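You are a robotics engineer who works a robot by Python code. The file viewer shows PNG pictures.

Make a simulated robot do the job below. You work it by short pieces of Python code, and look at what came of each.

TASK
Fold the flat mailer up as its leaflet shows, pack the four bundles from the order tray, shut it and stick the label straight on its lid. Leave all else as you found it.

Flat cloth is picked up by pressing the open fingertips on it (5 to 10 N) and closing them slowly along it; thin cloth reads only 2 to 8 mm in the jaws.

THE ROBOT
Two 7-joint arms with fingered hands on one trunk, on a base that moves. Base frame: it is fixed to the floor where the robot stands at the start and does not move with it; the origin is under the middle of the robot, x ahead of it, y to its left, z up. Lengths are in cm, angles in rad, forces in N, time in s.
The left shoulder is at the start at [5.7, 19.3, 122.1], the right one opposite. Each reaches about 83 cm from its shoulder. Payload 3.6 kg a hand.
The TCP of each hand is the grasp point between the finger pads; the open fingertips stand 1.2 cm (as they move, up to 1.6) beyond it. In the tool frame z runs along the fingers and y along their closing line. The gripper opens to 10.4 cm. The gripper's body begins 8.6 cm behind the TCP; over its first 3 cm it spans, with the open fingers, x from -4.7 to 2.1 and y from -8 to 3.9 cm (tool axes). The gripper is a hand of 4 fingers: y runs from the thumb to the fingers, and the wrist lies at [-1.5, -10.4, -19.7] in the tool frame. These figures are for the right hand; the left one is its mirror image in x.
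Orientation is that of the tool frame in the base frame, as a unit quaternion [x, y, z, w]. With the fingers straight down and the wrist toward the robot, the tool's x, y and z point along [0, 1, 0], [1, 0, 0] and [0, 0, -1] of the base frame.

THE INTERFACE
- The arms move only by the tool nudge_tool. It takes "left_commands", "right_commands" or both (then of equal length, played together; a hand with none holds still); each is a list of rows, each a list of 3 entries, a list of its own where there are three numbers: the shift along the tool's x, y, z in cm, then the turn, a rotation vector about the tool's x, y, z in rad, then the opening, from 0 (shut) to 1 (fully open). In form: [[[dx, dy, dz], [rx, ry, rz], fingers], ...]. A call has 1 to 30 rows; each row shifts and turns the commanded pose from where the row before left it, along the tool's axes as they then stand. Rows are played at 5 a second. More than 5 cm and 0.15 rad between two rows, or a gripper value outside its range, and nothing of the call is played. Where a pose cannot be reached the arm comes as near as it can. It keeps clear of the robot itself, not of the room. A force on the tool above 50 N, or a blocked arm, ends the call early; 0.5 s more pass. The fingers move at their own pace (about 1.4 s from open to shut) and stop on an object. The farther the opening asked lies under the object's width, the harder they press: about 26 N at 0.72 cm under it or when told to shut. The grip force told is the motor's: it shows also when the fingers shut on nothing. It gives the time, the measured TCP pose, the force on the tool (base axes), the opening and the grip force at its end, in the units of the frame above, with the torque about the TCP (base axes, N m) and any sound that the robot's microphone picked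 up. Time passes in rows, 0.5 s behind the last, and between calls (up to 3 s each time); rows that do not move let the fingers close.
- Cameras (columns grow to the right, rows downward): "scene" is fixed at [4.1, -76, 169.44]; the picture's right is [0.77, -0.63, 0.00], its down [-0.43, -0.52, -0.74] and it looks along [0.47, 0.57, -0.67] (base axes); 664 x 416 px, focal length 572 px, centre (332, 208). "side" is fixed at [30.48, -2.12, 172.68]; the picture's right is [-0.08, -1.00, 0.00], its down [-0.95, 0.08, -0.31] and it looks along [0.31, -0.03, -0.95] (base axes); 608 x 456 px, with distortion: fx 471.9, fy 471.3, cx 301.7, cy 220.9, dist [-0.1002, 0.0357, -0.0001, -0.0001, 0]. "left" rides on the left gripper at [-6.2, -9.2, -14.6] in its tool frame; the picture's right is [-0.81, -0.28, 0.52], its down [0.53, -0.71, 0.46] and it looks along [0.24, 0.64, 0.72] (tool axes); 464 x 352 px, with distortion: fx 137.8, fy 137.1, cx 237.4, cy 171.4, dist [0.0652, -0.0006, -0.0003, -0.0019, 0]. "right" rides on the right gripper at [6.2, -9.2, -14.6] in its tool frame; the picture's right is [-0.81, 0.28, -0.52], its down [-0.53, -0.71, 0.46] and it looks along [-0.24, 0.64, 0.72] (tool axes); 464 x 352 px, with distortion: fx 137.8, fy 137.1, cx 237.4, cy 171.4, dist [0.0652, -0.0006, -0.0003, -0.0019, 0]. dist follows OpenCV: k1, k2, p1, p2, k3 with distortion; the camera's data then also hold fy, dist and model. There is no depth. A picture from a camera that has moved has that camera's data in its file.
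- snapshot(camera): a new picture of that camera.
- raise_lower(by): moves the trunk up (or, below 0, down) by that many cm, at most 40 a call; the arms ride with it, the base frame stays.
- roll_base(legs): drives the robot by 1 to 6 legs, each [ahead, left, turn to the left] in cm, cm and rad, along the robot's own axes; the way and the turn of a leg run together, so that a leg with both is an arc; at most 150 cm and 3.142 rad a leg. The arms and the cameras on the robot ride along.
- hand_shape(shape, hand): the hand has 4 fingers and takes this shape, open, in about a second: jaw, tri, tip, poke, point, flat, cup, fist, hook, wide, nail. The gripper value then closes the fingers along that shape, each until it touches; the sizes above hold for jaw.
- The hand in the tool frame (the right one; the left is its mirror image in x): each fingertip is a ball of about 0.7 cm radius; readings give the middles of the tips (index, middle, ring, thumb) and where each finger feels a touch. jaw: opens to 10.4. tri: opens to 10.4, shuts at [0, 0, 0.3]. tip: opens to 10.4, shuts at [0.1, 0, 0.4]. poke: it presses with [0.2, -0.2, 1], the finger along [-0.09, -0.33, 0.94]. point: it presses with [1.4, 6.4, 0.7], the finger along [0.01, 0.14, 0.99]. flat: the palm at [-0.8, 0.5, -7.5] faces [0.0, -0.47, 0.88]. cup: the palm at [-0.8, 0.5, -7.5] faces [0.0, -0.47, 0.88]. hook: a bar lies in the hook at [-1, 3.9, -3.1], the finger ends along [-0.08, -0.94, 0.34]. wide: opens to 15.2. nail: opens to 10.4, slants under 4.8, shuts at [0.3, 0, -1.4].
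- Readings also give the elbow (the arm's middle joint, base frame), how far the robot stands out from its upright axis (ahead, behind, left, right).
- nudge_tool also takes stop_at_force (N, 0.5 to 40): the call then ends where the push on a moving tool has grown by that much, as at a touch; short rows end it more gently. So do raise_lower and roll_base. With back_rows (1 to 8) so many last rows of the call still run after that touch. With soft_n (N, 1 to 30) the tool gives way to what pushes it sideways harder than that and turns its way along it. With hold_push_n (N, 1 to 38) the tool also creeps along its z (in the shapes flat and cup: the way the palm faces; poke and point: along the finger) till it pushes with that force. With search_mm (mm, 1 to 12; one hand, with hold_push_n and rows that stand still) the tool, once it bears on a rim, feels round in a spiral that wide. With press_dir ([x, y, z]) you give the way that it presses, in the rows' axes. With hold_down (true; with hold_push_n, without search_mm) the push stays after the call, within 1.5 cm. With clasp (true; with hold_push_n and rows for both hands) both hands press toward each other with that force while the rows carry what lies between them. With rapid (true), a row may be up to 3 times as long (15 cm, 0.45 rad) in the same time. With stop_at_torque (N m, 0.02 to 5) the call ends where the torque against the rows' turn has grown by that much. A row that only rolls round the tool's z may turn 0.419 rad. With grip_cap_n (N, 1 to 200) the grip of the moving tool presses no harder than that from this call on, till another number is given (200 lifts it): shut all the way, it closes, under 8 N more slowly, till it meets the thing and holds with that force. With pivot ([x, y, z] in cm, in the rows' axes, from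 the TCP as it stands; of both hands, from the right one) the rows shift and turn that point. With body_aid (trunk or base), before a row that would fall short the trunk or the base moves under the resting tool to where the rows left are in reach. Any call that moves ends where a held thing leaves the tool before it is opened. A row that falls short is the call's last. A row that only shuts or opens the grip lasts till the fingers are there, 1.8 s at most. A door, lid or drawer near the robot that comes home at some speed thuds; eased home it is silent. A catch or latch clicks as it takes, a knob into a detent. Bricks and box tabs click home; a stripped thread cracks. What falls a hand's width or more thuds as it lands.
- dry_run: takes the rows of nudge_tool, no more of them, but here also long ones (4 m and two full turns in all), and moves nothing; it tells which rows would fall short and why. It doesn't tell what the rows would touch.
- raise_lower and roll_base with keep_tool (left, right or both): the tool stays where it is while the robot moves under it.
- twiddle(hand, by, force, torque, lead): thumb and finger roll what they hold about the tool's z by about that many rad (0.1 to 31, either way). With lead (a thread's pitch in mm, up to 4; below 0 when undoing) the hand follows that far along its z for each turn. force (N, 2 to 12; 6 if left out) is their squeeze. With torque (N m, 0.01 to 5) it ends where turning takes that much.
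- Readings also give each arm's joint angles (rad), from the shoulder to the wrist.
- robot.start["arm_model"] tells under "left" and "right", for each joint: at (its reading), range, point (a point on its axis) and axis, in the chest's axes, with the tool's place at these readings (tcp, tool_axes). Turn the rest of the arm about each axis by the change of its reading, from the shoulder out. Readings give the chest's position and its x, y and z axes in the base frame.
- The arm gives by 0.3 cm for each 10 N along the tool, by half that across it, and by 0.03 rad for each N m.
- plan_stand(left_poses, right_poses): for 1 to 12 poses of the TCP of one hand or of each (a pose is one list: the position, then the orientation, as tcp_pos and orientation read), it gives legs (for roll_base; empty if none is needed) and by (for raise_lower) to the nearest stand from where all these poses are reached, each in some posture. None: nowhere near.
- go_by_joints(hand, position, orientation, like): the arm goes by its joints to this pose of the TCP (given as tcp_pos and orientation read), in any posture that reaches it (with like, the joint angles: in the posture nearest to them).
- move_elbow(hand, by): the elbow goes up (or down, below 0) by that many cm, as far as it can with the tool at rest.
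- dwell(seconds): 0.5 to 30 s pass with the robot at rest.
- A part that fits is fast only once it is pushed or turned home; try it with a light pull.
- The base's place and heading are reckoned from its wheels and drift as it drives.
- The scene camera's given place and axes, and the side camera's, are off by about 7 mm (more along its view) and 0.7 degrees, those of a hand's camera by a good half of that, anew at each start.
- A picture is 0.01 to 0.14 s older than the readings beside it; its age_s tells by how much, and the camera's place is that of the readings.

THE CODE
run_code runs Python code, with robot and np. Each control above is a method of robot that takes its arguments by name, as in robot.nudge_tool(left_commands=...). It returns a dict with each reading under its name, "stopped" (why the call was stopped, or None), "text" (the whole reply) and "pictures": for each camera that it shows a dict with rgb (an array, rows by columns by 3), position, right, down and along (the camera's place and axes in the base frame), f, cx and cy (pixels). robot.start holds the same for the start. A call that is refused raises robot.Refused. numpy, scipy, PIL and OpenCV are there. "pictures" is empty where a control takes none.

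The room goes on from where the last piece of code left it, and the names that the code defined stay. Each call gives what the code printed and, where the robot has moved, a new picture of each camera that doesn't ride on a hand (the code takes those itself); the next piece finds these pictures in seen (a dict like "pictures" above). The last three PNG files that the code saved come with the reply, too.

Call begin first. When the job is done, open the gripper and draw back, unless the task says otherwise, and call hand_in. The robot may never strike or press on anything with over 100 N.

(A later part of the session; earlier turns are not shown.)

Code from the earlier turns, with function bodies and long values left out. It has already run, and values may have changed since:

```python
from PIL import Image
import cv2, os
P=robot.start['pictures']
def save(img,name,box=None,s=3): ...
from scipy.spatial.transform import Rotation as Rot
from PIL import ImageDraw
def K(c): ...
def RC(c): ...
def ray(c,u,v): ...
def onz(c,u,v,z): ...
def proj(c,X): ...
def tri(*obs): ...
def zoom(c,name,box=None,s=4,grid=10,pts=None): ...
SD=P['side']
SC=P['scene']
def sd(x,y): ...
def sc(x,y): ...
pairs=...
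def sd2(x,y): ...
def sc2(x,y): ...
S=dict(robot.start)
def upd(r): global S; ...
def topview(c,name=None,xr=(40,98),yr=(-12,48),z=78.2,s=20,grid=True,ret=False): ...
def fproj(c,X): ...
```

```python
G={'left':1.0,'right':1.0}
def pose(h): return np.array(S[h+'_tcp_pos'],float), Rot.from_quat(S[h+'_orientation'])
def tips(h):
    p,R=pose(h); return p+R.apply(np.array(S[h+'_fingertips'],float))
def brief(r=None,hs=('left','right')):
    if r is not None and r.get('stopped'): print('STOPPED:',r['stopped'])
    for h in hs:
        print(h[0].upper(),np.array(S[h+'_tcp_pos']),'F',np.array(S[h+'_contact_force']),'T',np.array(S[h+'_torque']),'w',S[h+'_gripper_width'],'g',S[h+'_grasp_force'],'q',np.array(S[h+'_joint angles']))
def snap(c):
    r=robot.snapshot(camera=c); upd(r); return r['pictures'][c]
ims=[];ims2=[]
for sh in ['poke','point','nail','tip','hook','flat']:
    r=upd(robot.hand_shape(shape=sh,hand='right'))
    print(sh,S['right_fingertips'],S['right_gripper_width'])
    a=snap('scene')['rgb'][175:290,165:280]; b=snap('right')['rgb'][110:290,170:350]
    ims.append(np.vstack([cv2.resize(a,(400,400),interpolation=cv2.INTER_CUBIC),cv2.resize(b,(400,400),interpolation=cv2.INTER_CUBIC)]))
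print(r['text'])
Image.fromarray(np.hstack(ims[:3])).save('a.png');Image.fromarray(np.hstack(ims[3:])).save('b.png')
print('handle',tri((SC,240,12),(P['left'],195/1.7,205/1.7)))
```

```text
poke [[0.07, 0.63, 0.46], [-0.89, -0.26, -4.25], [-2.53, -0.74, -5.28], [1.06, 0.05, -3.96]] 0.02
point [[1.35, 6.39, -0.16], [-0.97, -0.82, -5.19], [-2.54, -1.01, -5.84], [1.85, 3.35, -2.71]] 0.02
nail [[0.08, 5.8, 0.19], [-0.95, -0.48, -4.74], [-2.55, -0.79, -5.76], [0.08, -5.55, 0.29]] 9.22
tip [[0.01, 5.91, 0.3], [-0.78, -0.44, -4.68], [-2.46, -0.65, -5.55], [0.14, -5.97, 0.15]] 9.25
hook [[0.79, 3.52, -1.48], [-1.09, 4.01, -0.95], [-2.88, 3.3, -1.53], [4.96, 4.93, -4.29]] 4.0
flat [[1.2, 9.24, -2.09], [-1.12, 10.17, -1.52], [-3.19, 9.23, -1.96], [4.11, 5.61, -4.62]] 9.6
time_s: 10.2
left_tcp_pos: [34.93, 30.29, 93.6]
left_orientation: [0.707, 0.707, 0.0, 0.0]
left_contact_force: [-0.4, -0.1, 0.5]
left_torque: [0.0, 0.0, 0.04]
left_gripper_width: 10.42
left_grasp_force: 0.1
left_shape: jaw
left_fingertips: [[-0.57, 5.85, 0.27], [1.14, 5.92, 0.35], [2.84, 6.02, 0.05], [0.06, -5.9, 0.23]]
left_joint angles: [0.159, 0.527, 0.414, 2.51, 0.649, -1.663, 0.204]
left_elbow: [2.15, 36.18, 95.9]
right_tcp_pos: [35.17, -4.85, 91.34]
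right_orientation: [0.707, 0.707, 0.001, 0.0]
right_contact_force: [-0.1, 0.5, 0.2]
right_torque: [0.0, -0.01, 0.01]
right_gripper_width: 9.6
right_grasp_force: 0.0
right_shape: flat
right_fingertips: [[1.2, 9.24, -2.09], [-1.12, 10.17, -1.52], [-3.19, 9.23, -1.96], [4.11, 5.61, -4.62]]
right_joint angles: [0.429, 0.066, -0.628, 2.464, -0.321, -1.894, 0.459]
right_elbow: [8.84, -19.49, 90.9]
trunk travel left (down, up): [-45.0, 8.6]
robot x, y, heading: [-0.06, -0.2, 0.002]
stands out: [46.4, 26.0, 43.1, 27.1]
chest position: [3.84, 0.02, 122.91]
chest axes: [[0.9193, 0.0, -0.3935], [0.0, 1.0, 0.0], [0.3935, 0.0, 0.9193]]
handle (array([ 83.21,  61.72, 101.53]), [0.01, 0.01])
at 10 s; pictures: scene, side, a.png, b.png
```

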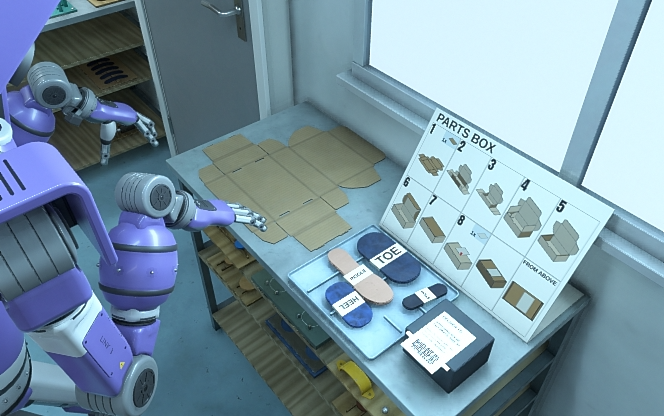

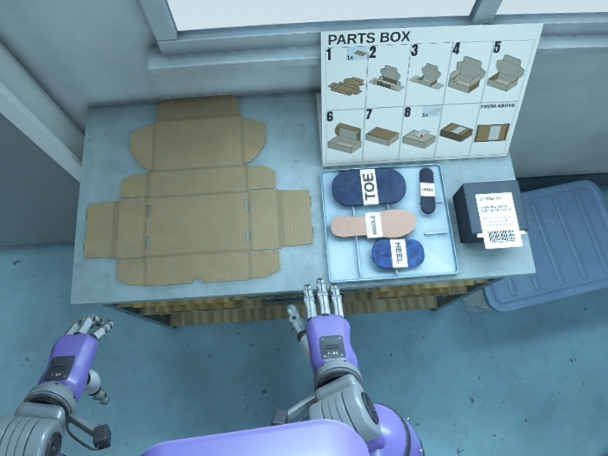

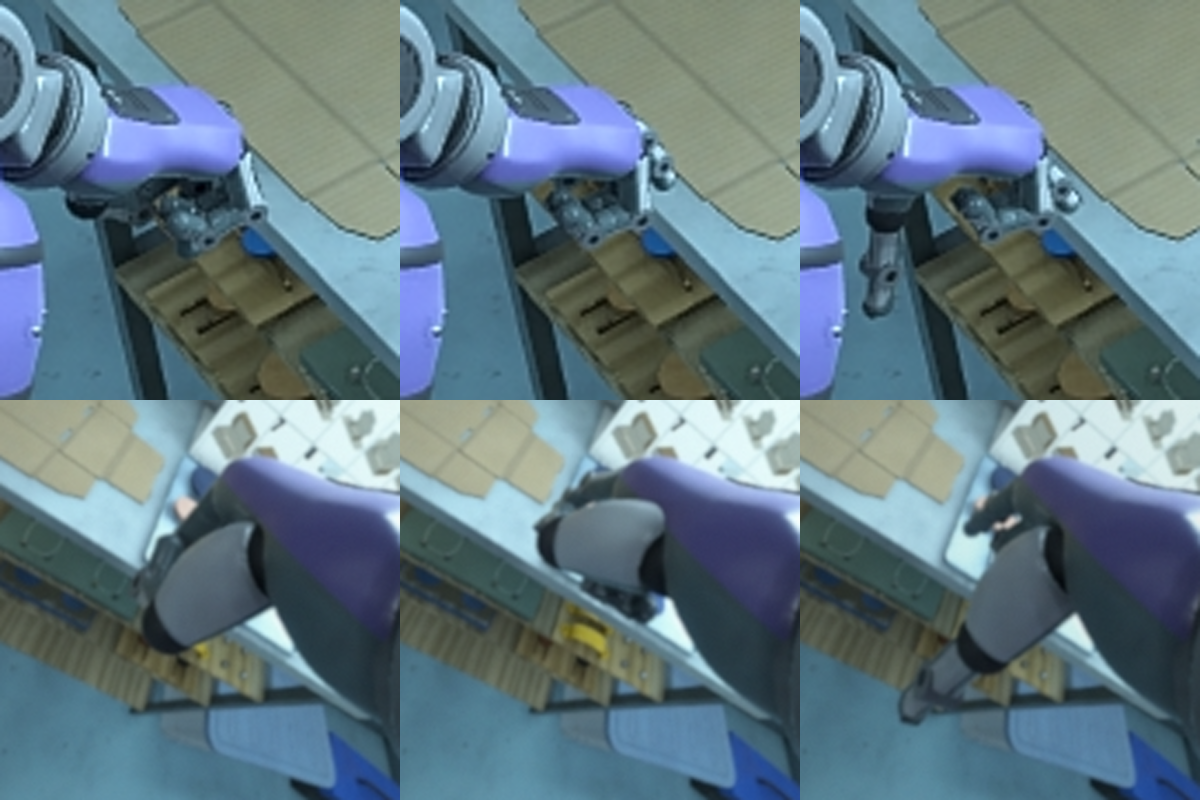

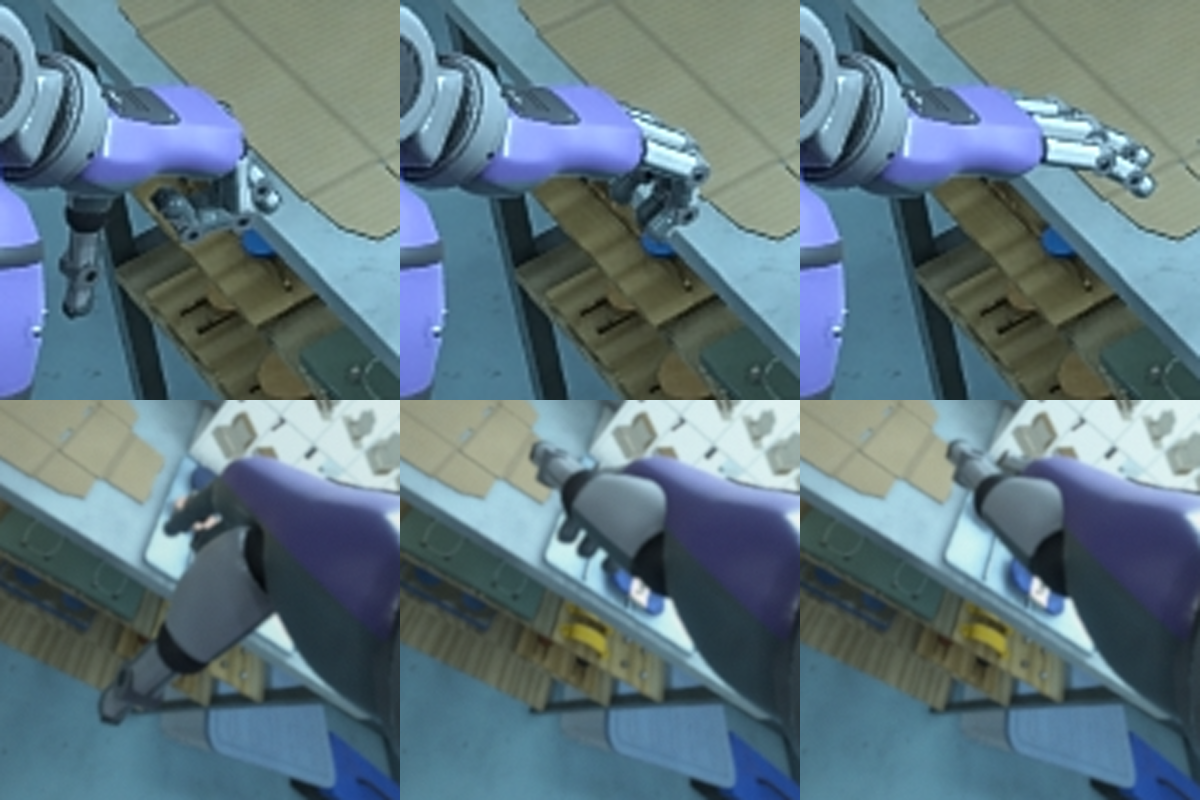

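```python
r=upd(robot.hand_shape(shape='jaw',hand='right'))
print('shelf foot',onz(SC,163,143,0),'door bottom',onz(SC,172,150,0), 'door handle plate',tri((SC,241,20),(P['left'],215/1.7,212/1.7)))
print('feet',onz(P['left'],705/1.7,522/1.7,3),onz(P['right'],(920-789)/1.7,522/1.7,3),onz(P['right'],(1005-789)/1.7,540/1.7,3))
print('feet tri',tri((P['left'],705/1.7,522/1.7),(P['right'],(1005-789)/1.7,540/1.7)),tri((P['left'],705/1.7,522/1.7),(P['right'],(920-789)/1.7,522/1.7)))
print('sill', tri((SC,337,76),(SD,150,67)), tri((SC,338,73),(SD,148,60)))
AM=robot.start['arm_model']
def fk(h,q,full=False):
    m=AM[h]; R=np.eye(3); t=np.zeros(3); pts=[];axs=[]
    for i in range(7):
        a=np.array(m['axis'][i]);p=np.array(m['point'][i])
        pts.append(R@p+t);axs.append(R@a)
        Ri=Rot.from_rotvec(a/np.linalg.norm(a)*(q[i]-m['at'][i])).as_matrix()
        t=t+R@(p-Ri@p); R=R@Ri
    C=np.array(S['chest axes']).T; c0=np.array(S['chest position'])
    pos=C@(R@np.array(m['tcp'])+t)+c0; Rt=C@R@np.array(m['tool_axes']).T
    if full: return pos,Rt,np.array(pts)@C.T+c0,np.array(axs)@C.T
    return pos,Rt
def ik(h,pos,R,q0=None,it=80):
    q=np.array(S[h+'_joint angles'] if q0 is None else q0,float); rg=np.array(AM[h]['range'])
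    Rm=R.as_matrix()
    for _ in range(it):
        p,Rt,pts,axs=fk(h,q,True)
        e=np.r_[(pos-p)/30,Rot.from_matrix(Rm@Rt.T).as_rotvec()]
        if np.linalg.norm(e)<1e-3: break
        J=np.vstack([np.cross(axs,p-pts).T/30,axs.T])
        w=np.clip(np.minimum(q-rg[:,0],rg[:,1]-q)/0.3,0.05,1)
        dq=w*(J.T@np.linalg.solve((J*w)@J.T+1e-3*np.eye(6),e))
        q=np.clip(q+dq*min(1,0.3/np.abs(dq).max()),rg[:,0],rg[:,1])
    return q,np.linalg.norm(e)
for h in ['left','right']:
    print(fk(h,S[h+'_joint angles'],True)[2],fk(h,S[h+'_joint angles'])[0])
r=robot.dry_run(right_commands=[[[0,20,0],[0,0,0],1]]); print(r['text'])
```

```text
shelf foot [ 86.75 159.15   0.  ] door bottom [ 87.47 150.97   0.  ] door handle plate (array([82.96, 60.78, 99.1 ]), [0.51, 0.51])
feet [ 7.71 10.84  3.  ] [9.28 8.91 3.  ] [  9.35 -10.29   3.  ]
feet tri (array([-147.82, -110.38, -925.18]), [6.78, 6.78]) (array([ 6.94,  9.65, -6.25]), [0.82, 0.82])
sill (array([86.98, 22.32, 97.65]), [0.76, 0.76]) (array([87.78, 22.57, 98.3 ]), [1.04, 1.04])
[[  5.68  12.48 122.12]
 [  5.68  19.28 122.12]
 [  3.71  23.99 114.27]
 [  1.86  35.99  95.89]
 [ 10.37  35.82 100.48]
 [ 24.52  31.89 113.43]
 [ 27.84  31.9  109.04]] [34.99 30.39 93.72]
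[[  5.68 -12.44 122.12]
 [  5.68 -19.24 122.12]
 [  5.9  -19.86 112.79]
 [  8.78 -19.6   90.94]
 [ 15.16 -14.52  96.12]
 [ 24.75  -6.32 111.11]
 [ 28.05  -6.31 106.7 ]] [35.16 -4.79 91.36]
every row is in reach
right fingertips at the last pose, as now bent (base frame): [[61.2, -4.2, 91.1], [61.2, -5.9, 91.0], [61.5, -7.6, 91.4], [49.8, -4.2, 91.0]]
at 11 s; pictures: scene, side
```

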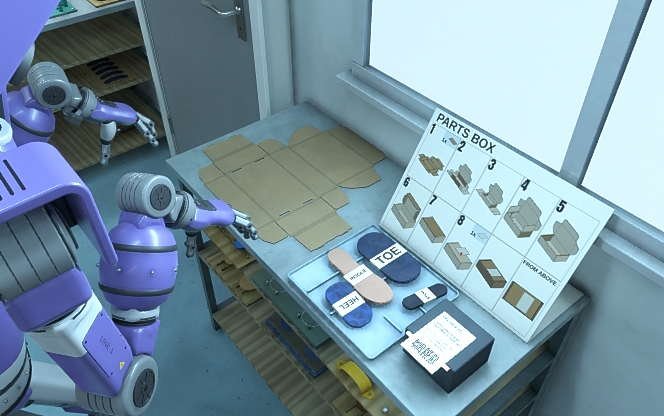

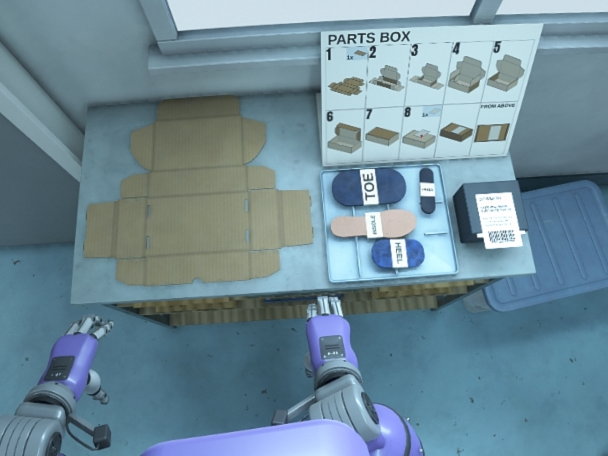

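```python
r=upd(robot.roll_base(legs=[[0,17,0],[14,0,0]])); print(r['text'])
```

```text
time_s: 14.7
left_tcp_pos: [49.01, 47.27, 93.68]
left_orientation: [0.707, 0.707, 0.0, 0.0]
left_contact_force: [0.0, -1.0, 0.1]
left_torque: [0.0, -0.01, 0.01]
left_gripper_width: 10.42
left_grasp_force: 0.1
left_shape: jaw
left_fingertips: [[-0.57, 5.85, 0.27], [1.14, 5.92, 0.35], [2.84, 6.02, 0.05], [0.06, -5.9, 0.23]]
left_joint angles: [0.159, 0.527, 0.414, 2.51, 0.649, -1.663, 0.204]
left_elbow: [15.83, 53.03, 95.65]
right_tcp_pos: [49.18, 12.15, 91.38]
right_orientation: [0.707, 0.707, 0.001, 0.0]
right_contact_force: [0.1, 0.1, -0.3]
right_torque: [0.01, -0.05, 0.01]
right_gripper_width: 9.63
right_grasp_force: 0.1
right_shape: jaw
right_fingertips: [[0.59, 5.86, 0.25], [-1.08, 5.94, 0.37], [-2.65, 5.93, 0.0], [-0.01, -5.95, 0.04]]
right_joint angles: [0.429, 0.066, -0.628, 2.464, -0.321, -1.894, 0.459]
right_elbow: [22.7, -2.58, 90.92]
trunk travel left (down, up): [-45.0, 8.6]
robot x, y, heading: [14.28, 17.37, 0.003]
stands out: [42.8, 26.0, 43.1, 27.1]
chest position: [17.79, 17.06, 122.88]
chest axes: [[0.9195, -0.0004, -0.3931], [0.0005, 1.0, 0.0], [0.3931, -0.0002, 0.9195]]
at 15 s; pictures: scene, side
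```

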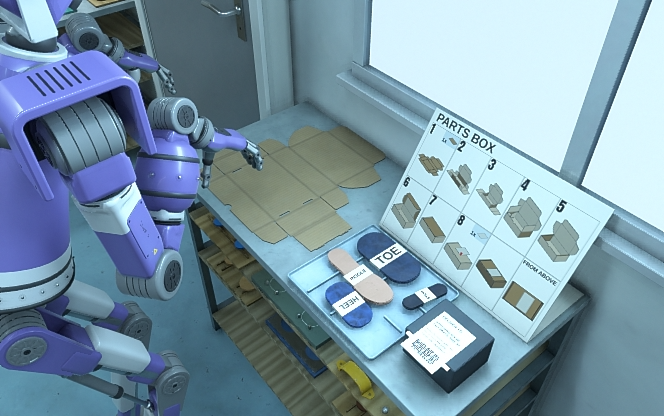

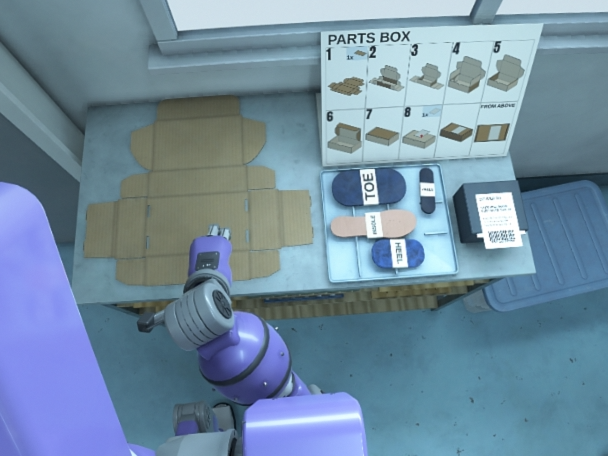

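```python
D0=Rot.from_matrix(np.array([[0,1,0],[1,0,0],[0,0,-1.]]).T)
def ori(yaw=0,tilt=0,roll=0):
    return Rot.from_euler('z',yaw,degrees=True)*Rot.from_euler('x',roll,degrees=True)*Rot.from_euler('y',-tilt,degrees=True)*D0
CMD={h:pose(h) for h in ('left','right')}
def resync(hs=('left','right')):
    for h in hs: CMD[h]=pose(h)
def interp(a,b,n):
    (p0,R0),(p1,R1)=a,b; rv=(R0.inv()*R1).as_rotvec()
    return [(p0+(p1-p0)*k/n,R0*Rot.from_rotvec(rv*k/n)) for k in range(1,n+1)]
def nsteps(a,b,step,rstep): 
    return max(1,int(np.ceil(np.linalg.norm(b[0]-a[0])/step-1e-6)),int(np.ceil((a[1].inv()*b[1]).magnitude()/rstep-1e-6)))
def torows(start,seq,grips):
    rows=[];p,R=start
    for (p1,R1),g in zip(seq,grips):
        rows.append([[float(v) for v in R.inv().apply(p1-p)],[float(v) for v in (R.inv()*R1).as_rotvec()],float(g)]); p,R=p1,R1
    return rows
LOG=[]
def play(paths,grip=None,step=3.0,rstep=0.13,dry=False,hold=0,quiet=False,**kw):
    """paths: {hand:[(pos,R),...]} equal numbers of waypoints"""
    hs=list(paths); cur={h:CMD[h] for h in hs}; seq={h:[] for h in hs}
    for i in range(len(paths[hs[0]])):
        tg={h:(np.array(paths[h][i][0],float),paths[h][i][1]) for h in hs}
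        n=max(nsteps(cur[h],tg[h],step,rstep) for h in hs)
        for h in hs: seq[h]+=interp(cur[h],tg[h],n); cur[h]=tg[h]
    for h in hs: seq[h]+=[cur[h]]*hold
    g=dict(G); 
    if grip is not None:
        for h in hs: g[h]=grip[h] if isinstance(grip,dict) else grip
    N=len(seq[hs[0]])
    if dry:
        k=max(1,int(np.ceil(N/30))); idx=list(range(N-1,-1,-k))[::-1]
        r=robot.dry_run(**{h+'_commands':torows(CMD[h],[seq[h][i] for i in idx],[g[h]]*len(idx)) for h in hs}); return r['text']
    for a in range(0,N,30):
        r=upd(robot.nudge_tool(**{h+'_commands':torows(CMD[h],seq[h][a:a+30],[g[h]]*len(seq[h][a:a+30])) for h in hs},**kw))
        for h in hs: G[h]=g[h]; CMD[h]=seq[h][a:a+30][-1]
        extra=[l for l in r['text'].split('\n') if not any(l.startswith(x) for x in ('time_s','left_','right_','trunk travel','robot x','stands out','chest '))]
        if extra and not quiet: print('  >',' | '.join(extra))
        bad=False
        for h in hs:
            e=np.linalg.norm(pose(h)[0]-CMD[h][0]); er=(pose(h)[1].inv()*CMD[h][1]).magnitude()
            if r['stopped'] or 'hold_push_n' in kw or 'soft_n' in kw: CMD[h]=pose(h)
            elif e>1.0 or er>0.08: print('  ! off',h,round(e,2),round(er,3)); bad=True; CMD[h]=pose(h)
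        if r['stopped'] or bad: r['bad']=True; break
    return r
def go(h,pos,R=None,**kw): return play({h:[(pos,CMD[h][1] if R is None else R)]},**kw)
def rel(h,d,**kw): return go(h,CMD[h][0]+np.array(d,float),**kw)
def shape(h,s,g=1.0):
    r=upd(robot.hand_shape(shape=s,hand=h)); G[h]=g; return r
def at(pt,R,off): return (np.array(pt,float)-R.apply(off),R)
def mir(h,v): return np.array(v,float)*([1,1,1] if h=='right' else [-1,1,1])
shape('right','poke');shape('left','poke')
pl={'right':[([55,-2,88],ori(15,-10))],'left':[([55,38,88],ori(-15,-10))]}
print(play(pl,dry=True))
r=play(pl); brief(r); print(S['left_fingertips'],S['right_fingertips'],S['chest position'])
save(np.hstack([snap('left')['rgb'],snap('right')['rgb']]),'c.png',None,1.7)
```

```text
every row is in reach
left fingertips at the last pose, as now bent (base frame): [[55.4, 37.7, 87.4], [55.6, 38.8, 92.2], [55.8, 40.4, 93.2], [55.3, 36.9, 91.7]]
right fingertips at the last pose, as now bent (base frame): [[54.9, -1.9, 87.7], [55.6, -2.8, 92.7], [55.9, -4.4, 93.5], [55.2, -1.3, 92.1]]
  > left joints allow a turn about the tool's z of: [3.665, -1.745] | right joints allow a turn about the tool's z of: [0.698, -3.665]
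L [55.03 38.09 88.11] F [-0.8  0.7  0. ] T [0.03 0.01 0.01] w 0.03 g 0.1 q [ 0.51  0.5  -0.12  2.21  0.53 -1.71  0.17]
R [54.92 -2.05 87.99] F [-0.4  0.2  0.2] T [0.   0.   0.02] w 0.0 g 0.2 q [ 0.52  0.45 -0.16  2.23  0.48 -1.73  0.18]
[[-0.2, 0.06, 0.32], [0.87, -0.46, -4.7], [2.58, -0.74, -5.45], [-0.61, -0.26, -4.13]] [[0.23, -0.03, 0.25], [-0.89, -0.4, -4.69], [-2.58, -0.64, -5.6], [0.64, -0.25, -4.1]] [17.86, 16.95, 122.89]
at 22 s; pictures: scene, side, c.png
```

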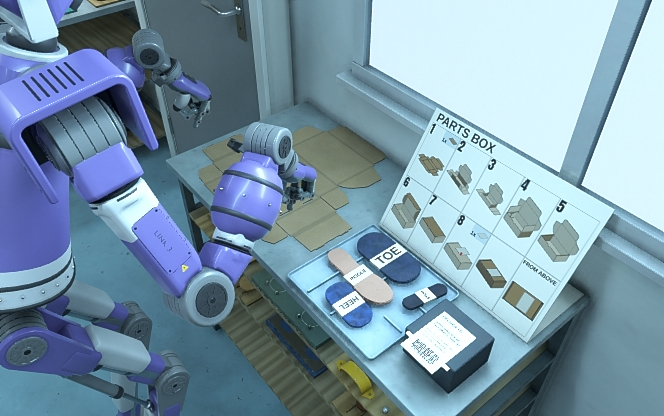

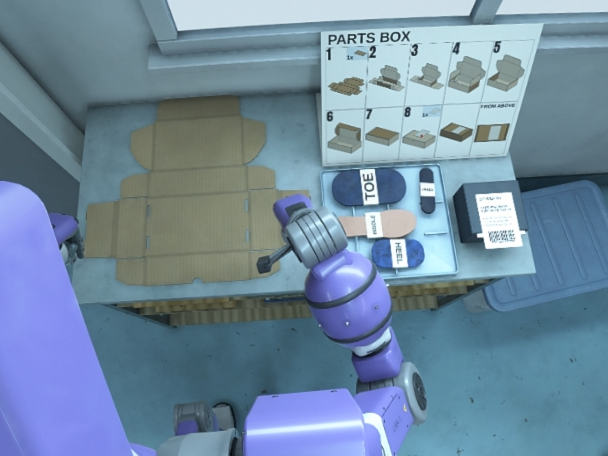

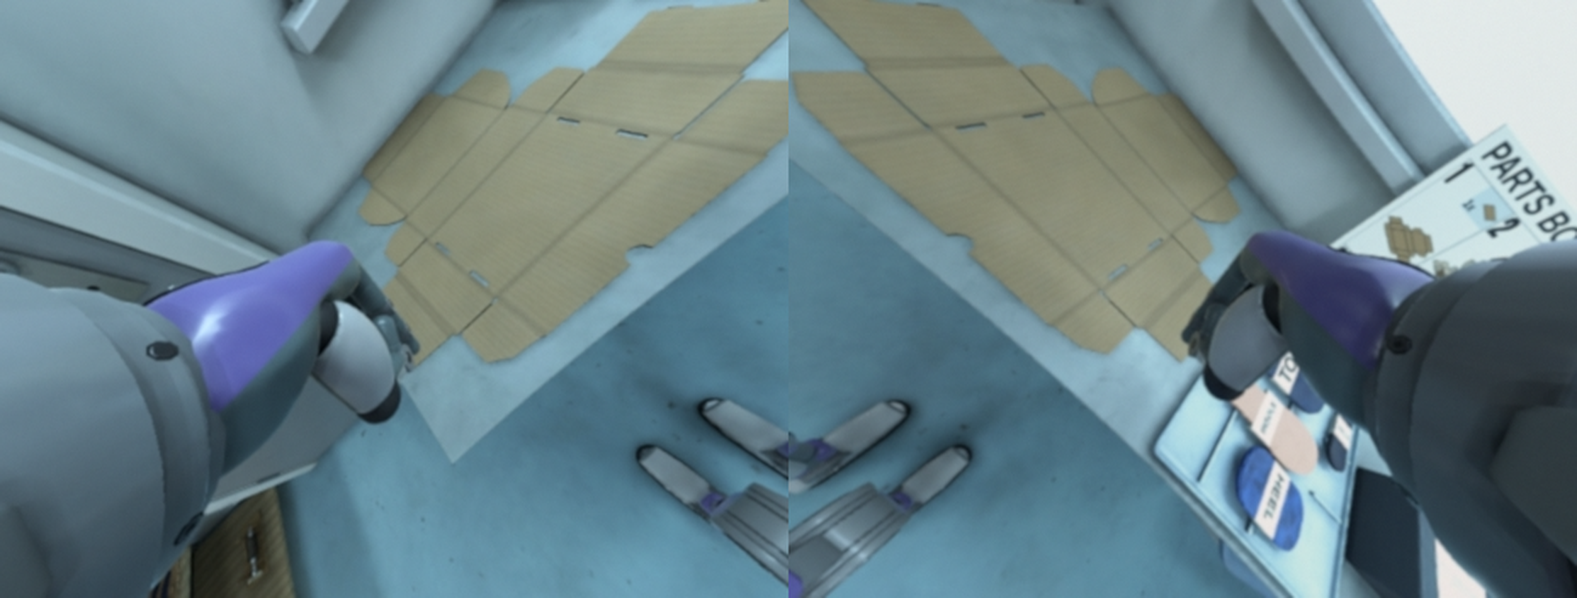

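```python
def F(h): return np.array(S[h+'_contact_force'],float)
def touch(h,d,f=2.5,step=0.25,**kw):
    r=rel(h,d,step=step,stop_at_force=f,quiet=True,**kw); return r
for h,pts in (('right',[(51,-3.5),(61,-3.5)]),('left',[(51,39),(61,38.5)])):
    for x,y in pts:
        go(h,[x,y,80.5],quiet=True)
        r=touch(h,[0,0,-3])
        print(h,(x,y),r['stopped'],'tip',tips(h)[0],'F',F(h),S[h+'_fingertips'][0],[ (k,v) for k,v in r.items() if 'touch' in k or 'feel' in k])
        rel(h,[0,0,2.5],quiet=True)
print(r['text'])
```

```text
right (51, -3.5) None tip [50.76 -3.3  77.11] F [0.4 0.2 0.5] [0.23, -0.03, 0.25] []
right (61, -3.5) None tip [60.82 -3.3  77.23] F [-1.3 -0.1  1.3] [0.23, -0.03, 0.25] [('right_touch', [[0.49, 0.28, 1.11], None, None, None])]
left (51, 39) None tip [50.94 38.91 77.03] F [-0.3  0.3 -0.3] [-0.2, 0.06, 0.32] []
left (61, 38.5) None tip [60.89 38.55 77.13] F [-0.2  0.   0.5] [-0.2, 0.06, 0.32] []
time_s: 39.6
left_tcp_pos: [60.94, 38.74, 77.46]
left_orientation: [0.789, 0.608, -0.053, -0.07]
left_contact_force: [-0.2, 0.0, 0.5]
left_torque: [-0.01, -0.01, -0.03]
left_gripper_width: 0.03
left_grasp_force: 0.2
left_shape: poke
left_fingertips: [[-0.2, 0.06, 0.32], [0.87, -0.46, -4.7], [2.58, -0.74, -5.45], [-0.61, -0.26, -4.13]]
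left_joint angles: [0.557, 0.421, -0.208, 1.778, 0.443, -1.353, 0.021]
left_elbow: [26.85, 48.35, 94.22]
right_tcp_pos: [61.12, -3.59, 79.78]
right_orientation: [0.608, 0.789, -0.07, -0.054]
right_contact_force: [-0.6, -1.3, 0.2]
right_torque: [0.01, 0.0, 0.02]
right_gripper_width: 0.0
right_grasp_force: 0.1
right_shape: poke
right_fingertips: [[0.35, 0.03, 0.34], [-0.89, -0.4, -4.69], [-2.58, -0.64, -5.6], [0.64, -0.25, -4.1]]
right_joint angles: [0.586, 0.419, -0.22, 1.834, 0.442, -1.428, 0.059]
right_elbow: [27.98, -14.13, 94.36]
left joints allow a turn about the tool's z of: [2.269, -2.967]
trunk travel left (down, up): [-45.0, 8.6]
robot x, y, heading: [14.32, 17.37, 0.003]
stands out: [53.0, 26.0, 38.3, 38.2]
chest position: [17.86, 16.96, 122.87]
chest axes: [[0.9192, -0.0004, -0.3939], [0.0005, 1.0, 0.0], [0.3939, -0.0002, 0.9192]]
at 40 s; pictures: scene, side
```

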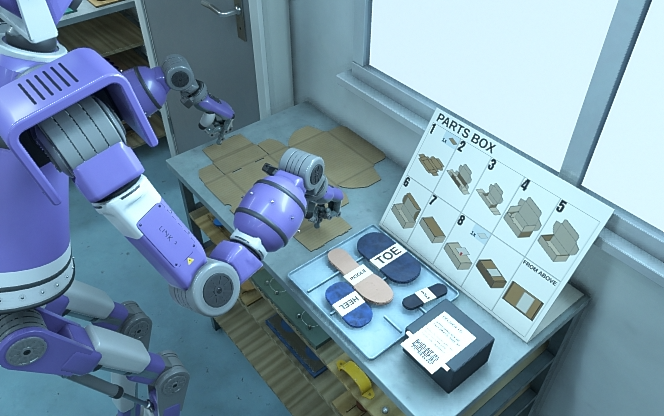

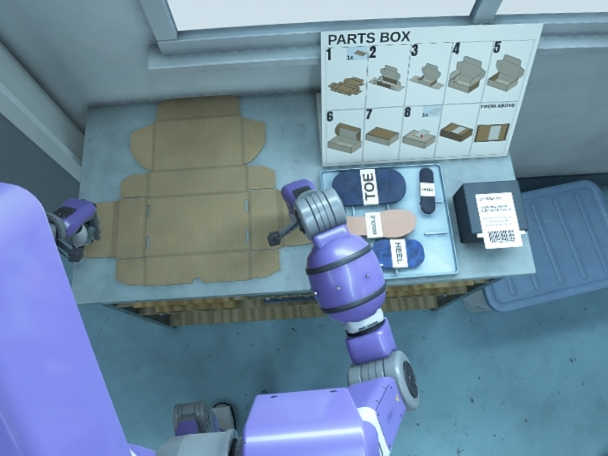

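```python
def tch(h):
    t=LAST.get(h+'_touch'); 
    if not t: return None
    p,R=pose(h); return [None if a is None else np.round(p+R.apply(a),2).tolist() for a in t]
def upd(r):
    global S,LAST
    if 'left_tcp_pos' in r: LAST=r
    for k,v in r.items():
        if k!='pictures': S[k]=v
    return r
for h,pts in (('right',[(51,-3.5),(61,-3.5)]),('left',[(51,39),(61,38.5)])):
    for x,y in pts:
        go(h,[x,y,79],quiet=True); go(h,[x,y,77.8],quiet=True)
        r=touch(h,[0,0,-2],f=3,step=0.12)
        print(h,(x,y),r['stopped'],'tcp',pose(h)[0],'tip',tips(h)[0],'F',F(h),S[h+'_fingertips'][0],tch(h))
        go(h,[x,y,79],quiet=True)
print(r['text'])
```

```text
right (51, -3.5) stopped in row 8 (right hand): the force on the tool changed by as much as was asked; the commanded pose now lies on the row's line, as far along as the tool got tcp [50.93 -3.55 77.05] tip [50.87 -3.33 76.74] F [-0.8  0.1  1.6] [0.23, 0.05, 0.31] [[50.93, -3.06, 75.87], None, None, None]
right (61, -3.5) stopped in row 6 (right hand): the force on the tool changed by as much as was asked; the commanded pose now lies on the row's line, as far along as the tool got tcp [61.09 -3.48 77.41] tip [60.88 -3.4  77.25] F [0.2 0.5 0.4] [0.13, -0.15, 0.19] None
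left (51, 39) stopped in row 7 (left hand): the force on the tool changed by as much as was asked; the commanded pose now lies on the row's line, as far along as the tool got tcp [50.89 39.03 77.15] tip [50.76 38.81 76.82] F [-0.6  0.6  1.1] [-0.25, -0.01, 0.34] [[50.94, 38.49, 76.05], None, None, None]
left (61, 38.5) stopped in row 6 (left hand): the force on the tool changed by as much as was asked; the commanded pose now lies on the row's line, as far along as the tool got tcp [61.22 38.53 77.52] tip [61.2  38.33 77.2 ] F [-0.9  0.  -0.3] [-0.2, 0.09, 0.31] None
time_s: 56.9
left_tcp_pos: [61.22, 38.53, 77.52]
left_orientation: [0.79, 0.607, -0.052, -0.071]
left_contact_force: [-0.9, 0.0, -0.3]
left_torque: [0.02, 0.0, 0.01]
left_gripper_width: 0.03
left_grasp_force: 0.1
left_shape: poke
left_fingertips: [[-0.2, 0.09, 0.31], [0.87, -0.46, -4.7], [2.58, -0.74, -5.45], [-0.61, -0.26, -4.13]]
left_joint angles: [0.567, 0.429, -0.222, 1.766, 0.45, -1.344, 0.031]
left_elbow: [27.23, 48.63, 94.26]
right_tcp_pos: [60.9, -3.62, 78.93]
right_orientation: [0.607, 0.789, -0.07, -0.054]
right_contact_force: [0.0, 0.9, 0.5]
right_torque: [0.04, -0.03, -0.02]
right_gripper_width: 0.0
right_grasp_force: 0.1
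right_shape: poke
right_fingertips: [[0.34, 0.22, 0.33], [-0.89, -0.4, -4.69], [-2.58, -0.64, -5.6], [0.64, -0.25, -4.1]]
right_joint angles: [0.574, 0.415, -0.223, 1.82, 0.435, -1.403, 0.056]
right_elbow: [27.73, -14.29, 94.15]
left joints allow a turn about the tool's z of: [2.094, -2.967]
trunk travel left (down, up): [-45.0, 8.6]
robot x, y, heading: [14.32, 17.37, 0.003]
stands out: [53.2, 26.0, 38.6, 38.1]
chest position: [17.85, 16.95, 122.91]
chest axes: [[0.9194, -0.0005, -0.3933], [0.0005, 1.0, 0.0], [0.3933, -0.0002, 0.9194]]
stopped in row 6 (left hand): the force on the tool changed by as much as was asked; the commanded pose now lies on the row's line, as far along as the tool got
at 58 s; pictures: scene, side
```

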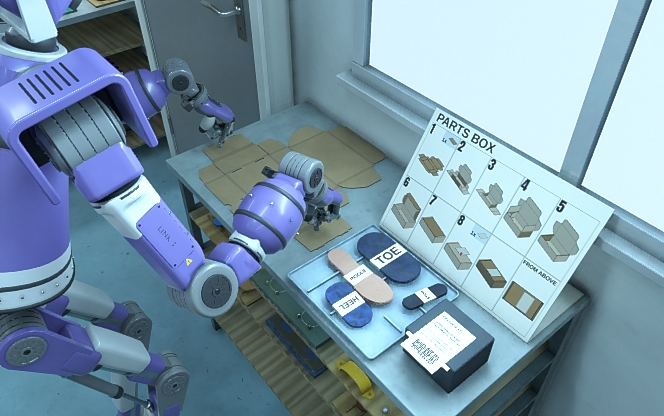

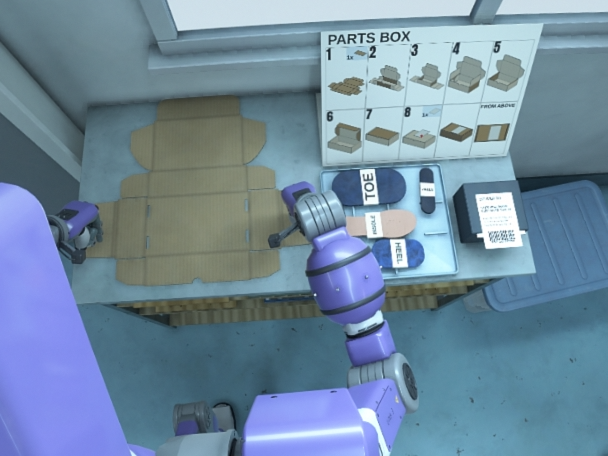

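```python
ZT=76.0; ZC=76.3
CAL=[]
def hsnap(h):
    c=dict(snap(h)); c['h']=h; c['tp']=pose(h); return c
poses=[(( 60,-3,84),(15,-10,0)),((66,2,84),(-15,-15,0)),((62,2,90),(45,-20,0)),((70,3,86),(20,5,0)),((56,0,83),(-20,5,0)),((64,0,88),(10,-30,10))]
for p,o in poses:
    pl={'right':[(p,ori(*o))],'left':[((p[0],35-p[1],p[2]),ori(-o[0],o[1],-o[2]))]}
    t=play(pl,dry=True)
    if 'every row' not in t: print(t); continue
    r=play(pl,quiet=True,hold=2); brief(r)
    CAL+= [hsnap('left'),hsnap('right')]
save(np.vstack([np.hstack([topview(c,z=ZC,s=6,ret=True) for c in CAL[k::2]]) for k in (0,1)]),'c.png',None,0.9)
```

```text
L [59.85 37.86 83.81] F [ 0.2 -0.5 -0.3] T [ 0.02 -0.01  0.02] w 0.03 g 0.0 q [ 0.59  0.46 -0.2   1.96  0.48 -1.55  0.1 ]
R [60.01 -3.04 84.03] F [ 1.1  0.  -0.2] T [0.01 0.   0.  ] w 0.0 g 0.1 q [ 0.61  0.43 -0.21  1.97  0.46 -1.57  0.11]
L [65.89 33.01 83.95] F [-0.2 -0.5  0.9] T [-0.02  0.   -0.02] w 0.03 g 0.0 q [ 0.84  0.21 -0.31  1.68  0.13 -1.71  0.56]
R [65.76  2.05 83.91] F [-0.7  1.1 -0.5] T [ 0.   -0.04  0.06] w 0.0 g 0.0 q [ 0.84  0.21 -0.35  1.69  0.13 -1.71  0.6 ]
L [61.79 32.83 89.86] F [ 0.3 -0.5  0. ] T [-0.01 -0.01  0.04] w 0.03 g 0.0 q [ 0.97  0.42 -0.4   1.78  0.74 -1.83 -0.22]
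R [61.84  1.81 89.99] F [ 0.7  0.7 -0.4] T [ 0.03 -0.03 -0.01] w 0.0 g 0.0 q [ 0.98  0.39 -0.41  1.79  0.71 -1.84 -0.21]
L [69.79 32.21 86.1 ] F [-0.7 -0.2 -0.7] T [ 0.01 -0.01  0.  ] w 0.03 g 0.1 q [ 0.77  0.33 -0.27  1.75  0.45 -1.27 -0.01]
R [69.91  3.05 86.01] F [-0.9  0.4  0.2] T [ 0.    0.   -0.04] w 0.0 g 0.0 q [ 0.77  0.3  -0.28  1.75  0.41 -1.27  0.01]
L [56.03 35.05 83.09] F [1.  0.8 0.6] T [-0.02  0.02  0.  ] w 0.03 g 0.1 q [ 0.28  0.21 -0.27  2.22 -0.28 -1.46  0.65]
R [55.86 -0.23 83.1 ] F [-0.8  0.1 -0.7] T [ 0.   -0.01 -0.02] w 0.0 g 0.1 q [ 0.29  0.23 -0.32  2.22 -0.3  -1.48  0.69]
L [63.85 35.05 87.99] F [-1.1 -0.3  0.2] T [-0.02  0.   -0.01] w 0.03 g 0.1 q [ 1.    0.25 -0.16  1.51  0.52 -1.93  0.07]
R [63.77 -0.06 88.13] F [-0.2  0.1 -0.5] T [-0.02 -0.04  0.01] w 0.0 g 0.1 q [ 1.    0.24 -0.18  1.51  0.53 -1.93  0.1 ]
at 68 s; pictures: scene, side, c.png
```

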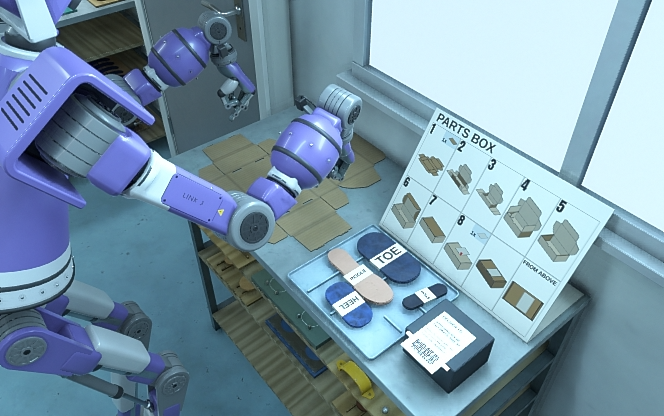

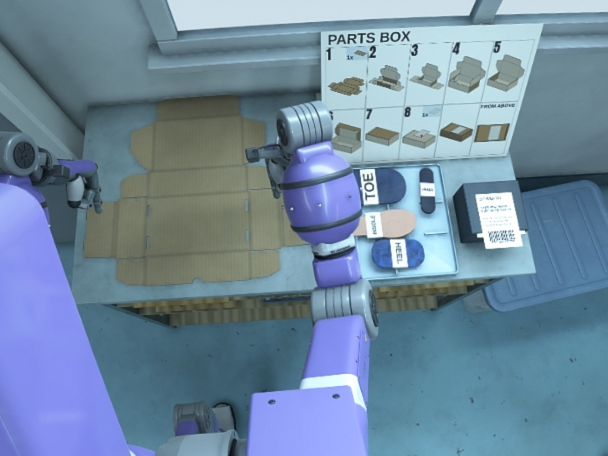

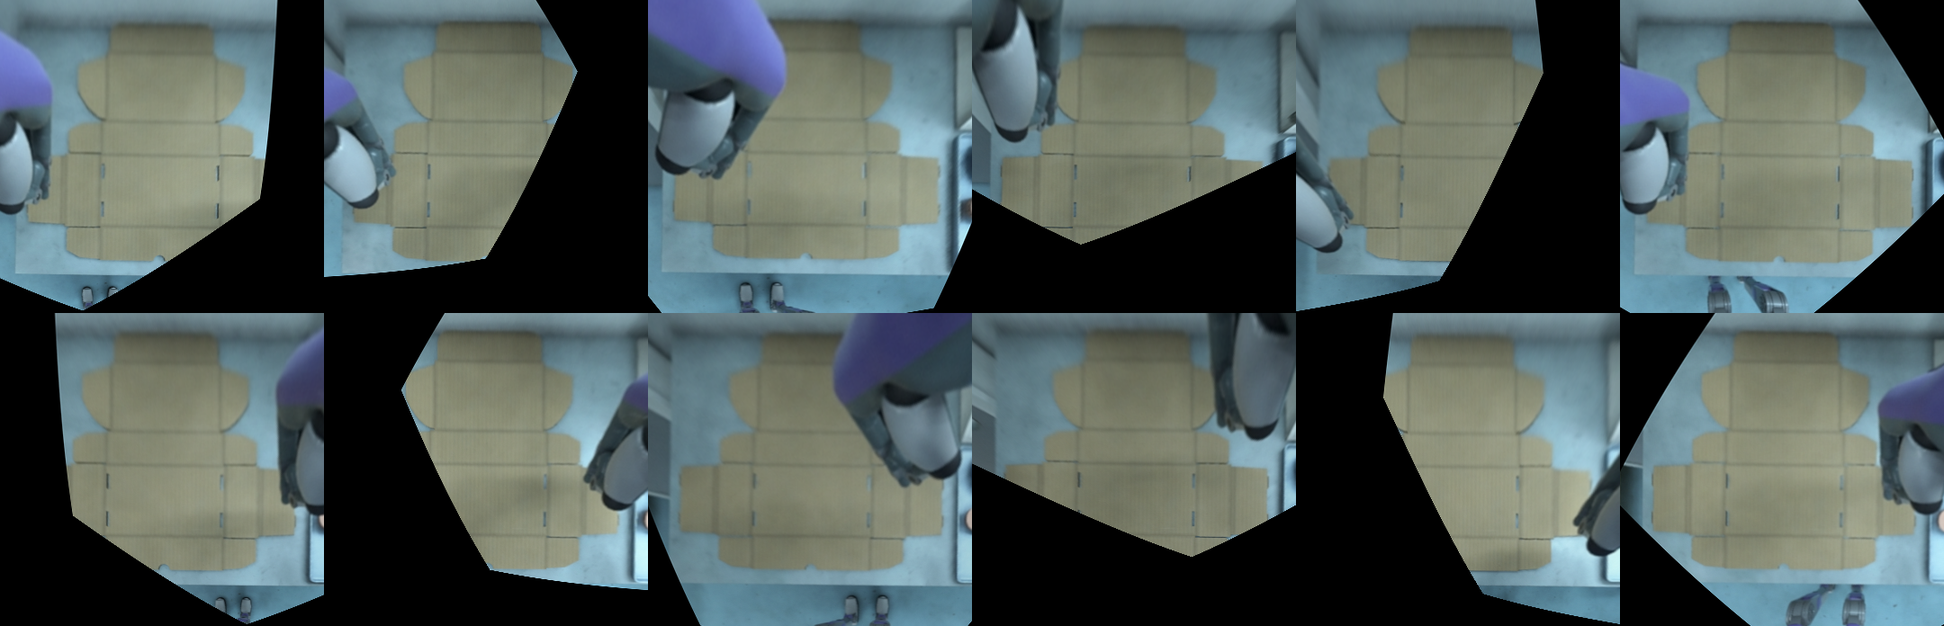

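```python
from scipy.optimize import least_squares
XR=(40,100);YR=(-14,50);s=10
def feat(c):
    im=topview(c,xr=XR,yr=YR,z=ZC,s=s,ret=True).astype(np.float32)
    f=(im[...,0]-im[...,2])/(im.sum(2)+30)
    return cv2.GaussianBlur(f,(0,0),1.5), im
def w2p(x,y): return (YR[1]-y)*s,(XR[1]-x)*s
def p2w(u,v): return XR[1]-v/s,YR[1]-u/s
# feature points in the side view (z=78.2 view read-offs -> pixels -> z=ZC)
f0=[(49.7,18),(51.5,34.5),(56,34.8),(56.6,41.5),(68.6,41.3),(69,34.5),(73.5,34),(75.3,27.8),(85.6,32.4),(87.6,27),(87.4,7.2),(85,1.7),(75,6.8),(73,0.4),(68.5,0.2),(68,-6.6),(56,-6.5),(55.5,0.4),(51,0.7)]
fp=[onz(SD,*fproj(SD,[x,y,78.2])[0],ZC)[:2] for x,y in f0]
ref,_=feat(SD); OBS=[]
views=[dict(SD,h='side'),dict(SC,h='scene')]+CAL
for vi,c in enumerate(views):
    f,im=feat(c); n=0
    for j,(x,y) in enumerate(fp):
        u,v=[int(round(a)) for a in w2p(x,y)]; w=20; m=25
        T=ref[v-w:v+w+1,u-w:u+w+1]; A=f[v-w-m:v+w+m+1,u-w-m:u+w+m+1]
        if A.shape!=(2*(w+m)+1,)*2: continue
        sc_=cv2.matchTemplate(A,T,cv2.TM_CCOEFF_NORMED); b=np.unravel_index(sc_.argmax(),sc_.shape)
        if sc_.max()<0.93 or min(b)==0 or max(b)==2*m: continue
        sub=lambda a,b_,c_: 0.5*(a-c_)/(a-2*b_+c_-1e-9)
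        dv=b[0]-m+sub(sc_[b[0]-1,b[1]],sc_[b],sc_[b[0]+1,b[1]]); du=b[1]-m+sub(sc_[b[0],b[1]-1],sc_[b],sc_[b[0],b[1]+1])
        if im[v+int(dv)-w:v+int(dv)+w,u+int(du)-w:u+int(du)+w].sum(2).min()<5: continue
        X=list(p2w(u+du,v+dv))+[ZC]; OBS.append((vi,j,fproj(c,X)[0])); n+=1
    print(c['h'],n,end='; ')
names=['side','scene','left','right']
def corr(c,d):
    Rm=RC(c); u,_,vt=np.linalg.svd(Rm); Rm=u@vt
    o=dict(c); o['position']=np.array(c['position'])+Rm.T@d[:3]
    Rn=Rot.from_rotvec(d[3:]).as_matrix()@Rm; o['right'],o['down'],o['along']=Rn; return o
def res(p):
    D=p[:24].reshape(4,6); X=p[24:].reshape(-1,2)
    cs=[corr(c,D[names.index(c['h'])]) for c in views]
    out=[(fproj(cs[vi],[*X[j],ZC])[0]-uv)/(0.4 if vi<2 else 0.6) for vi,j,uv in OBS]
    sg=np.array([[.7,.7,1.2,.012,.012,.012]]*2+[[.4,.4,.5,.007,.007,.007]]*2)
    return np.r_[np.concatenate(out),(D/sg).ravel()]
sol=least_squares(res,np.r_[np.zeros(24),np.array(fp).ravel()],loss='soft_l1')
DC=dict(zip(names,sol.x[:24].reshape(4,6)))
print(); print({k:np.round(v,3).tolist() for k,v in DC.items()}); print('rms',np.sqrt(np.mean(res(sol.x)[:-24]**2)))
def cam(name): 
    c=dict(corr(snap(name),DC[name])); c['h']=name; return c
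def fix(name): return dict(corr(seen[name],DC[name]),h=name)
SD0=corr(SD,DC['side']);SC0=corr(SC,DC['scene'])
topview(SD0,'a.png',z=ZC); topview(corr(CAL[11],DC['right']),'b.png',z=ZC);topview(corr(CAL[10],DC['left']),'c.png',z=ZC)
```

```text
side 19; scene 19; left 13; right 12; left 8; right 8; left 13; right 14; left 11; right 11; left 9; right 9; left 15; right 15; 
{'side': [0.181, -0.121, 0.611, -0.002, 0.003, -0.004], 'scene': [0.074, 0.451, -0.648, 0.0, -0.012, -0.009], 'left': [-0.074, -0.789, 0.154, -0.005, 0.002, -0.004], 'right': [0.075, -0.178, -0.469, 0.007, -0.001, -0.004]}
rms 1.0644773108313748
at 68 s; pictures: a.png, b.png, c.png
```

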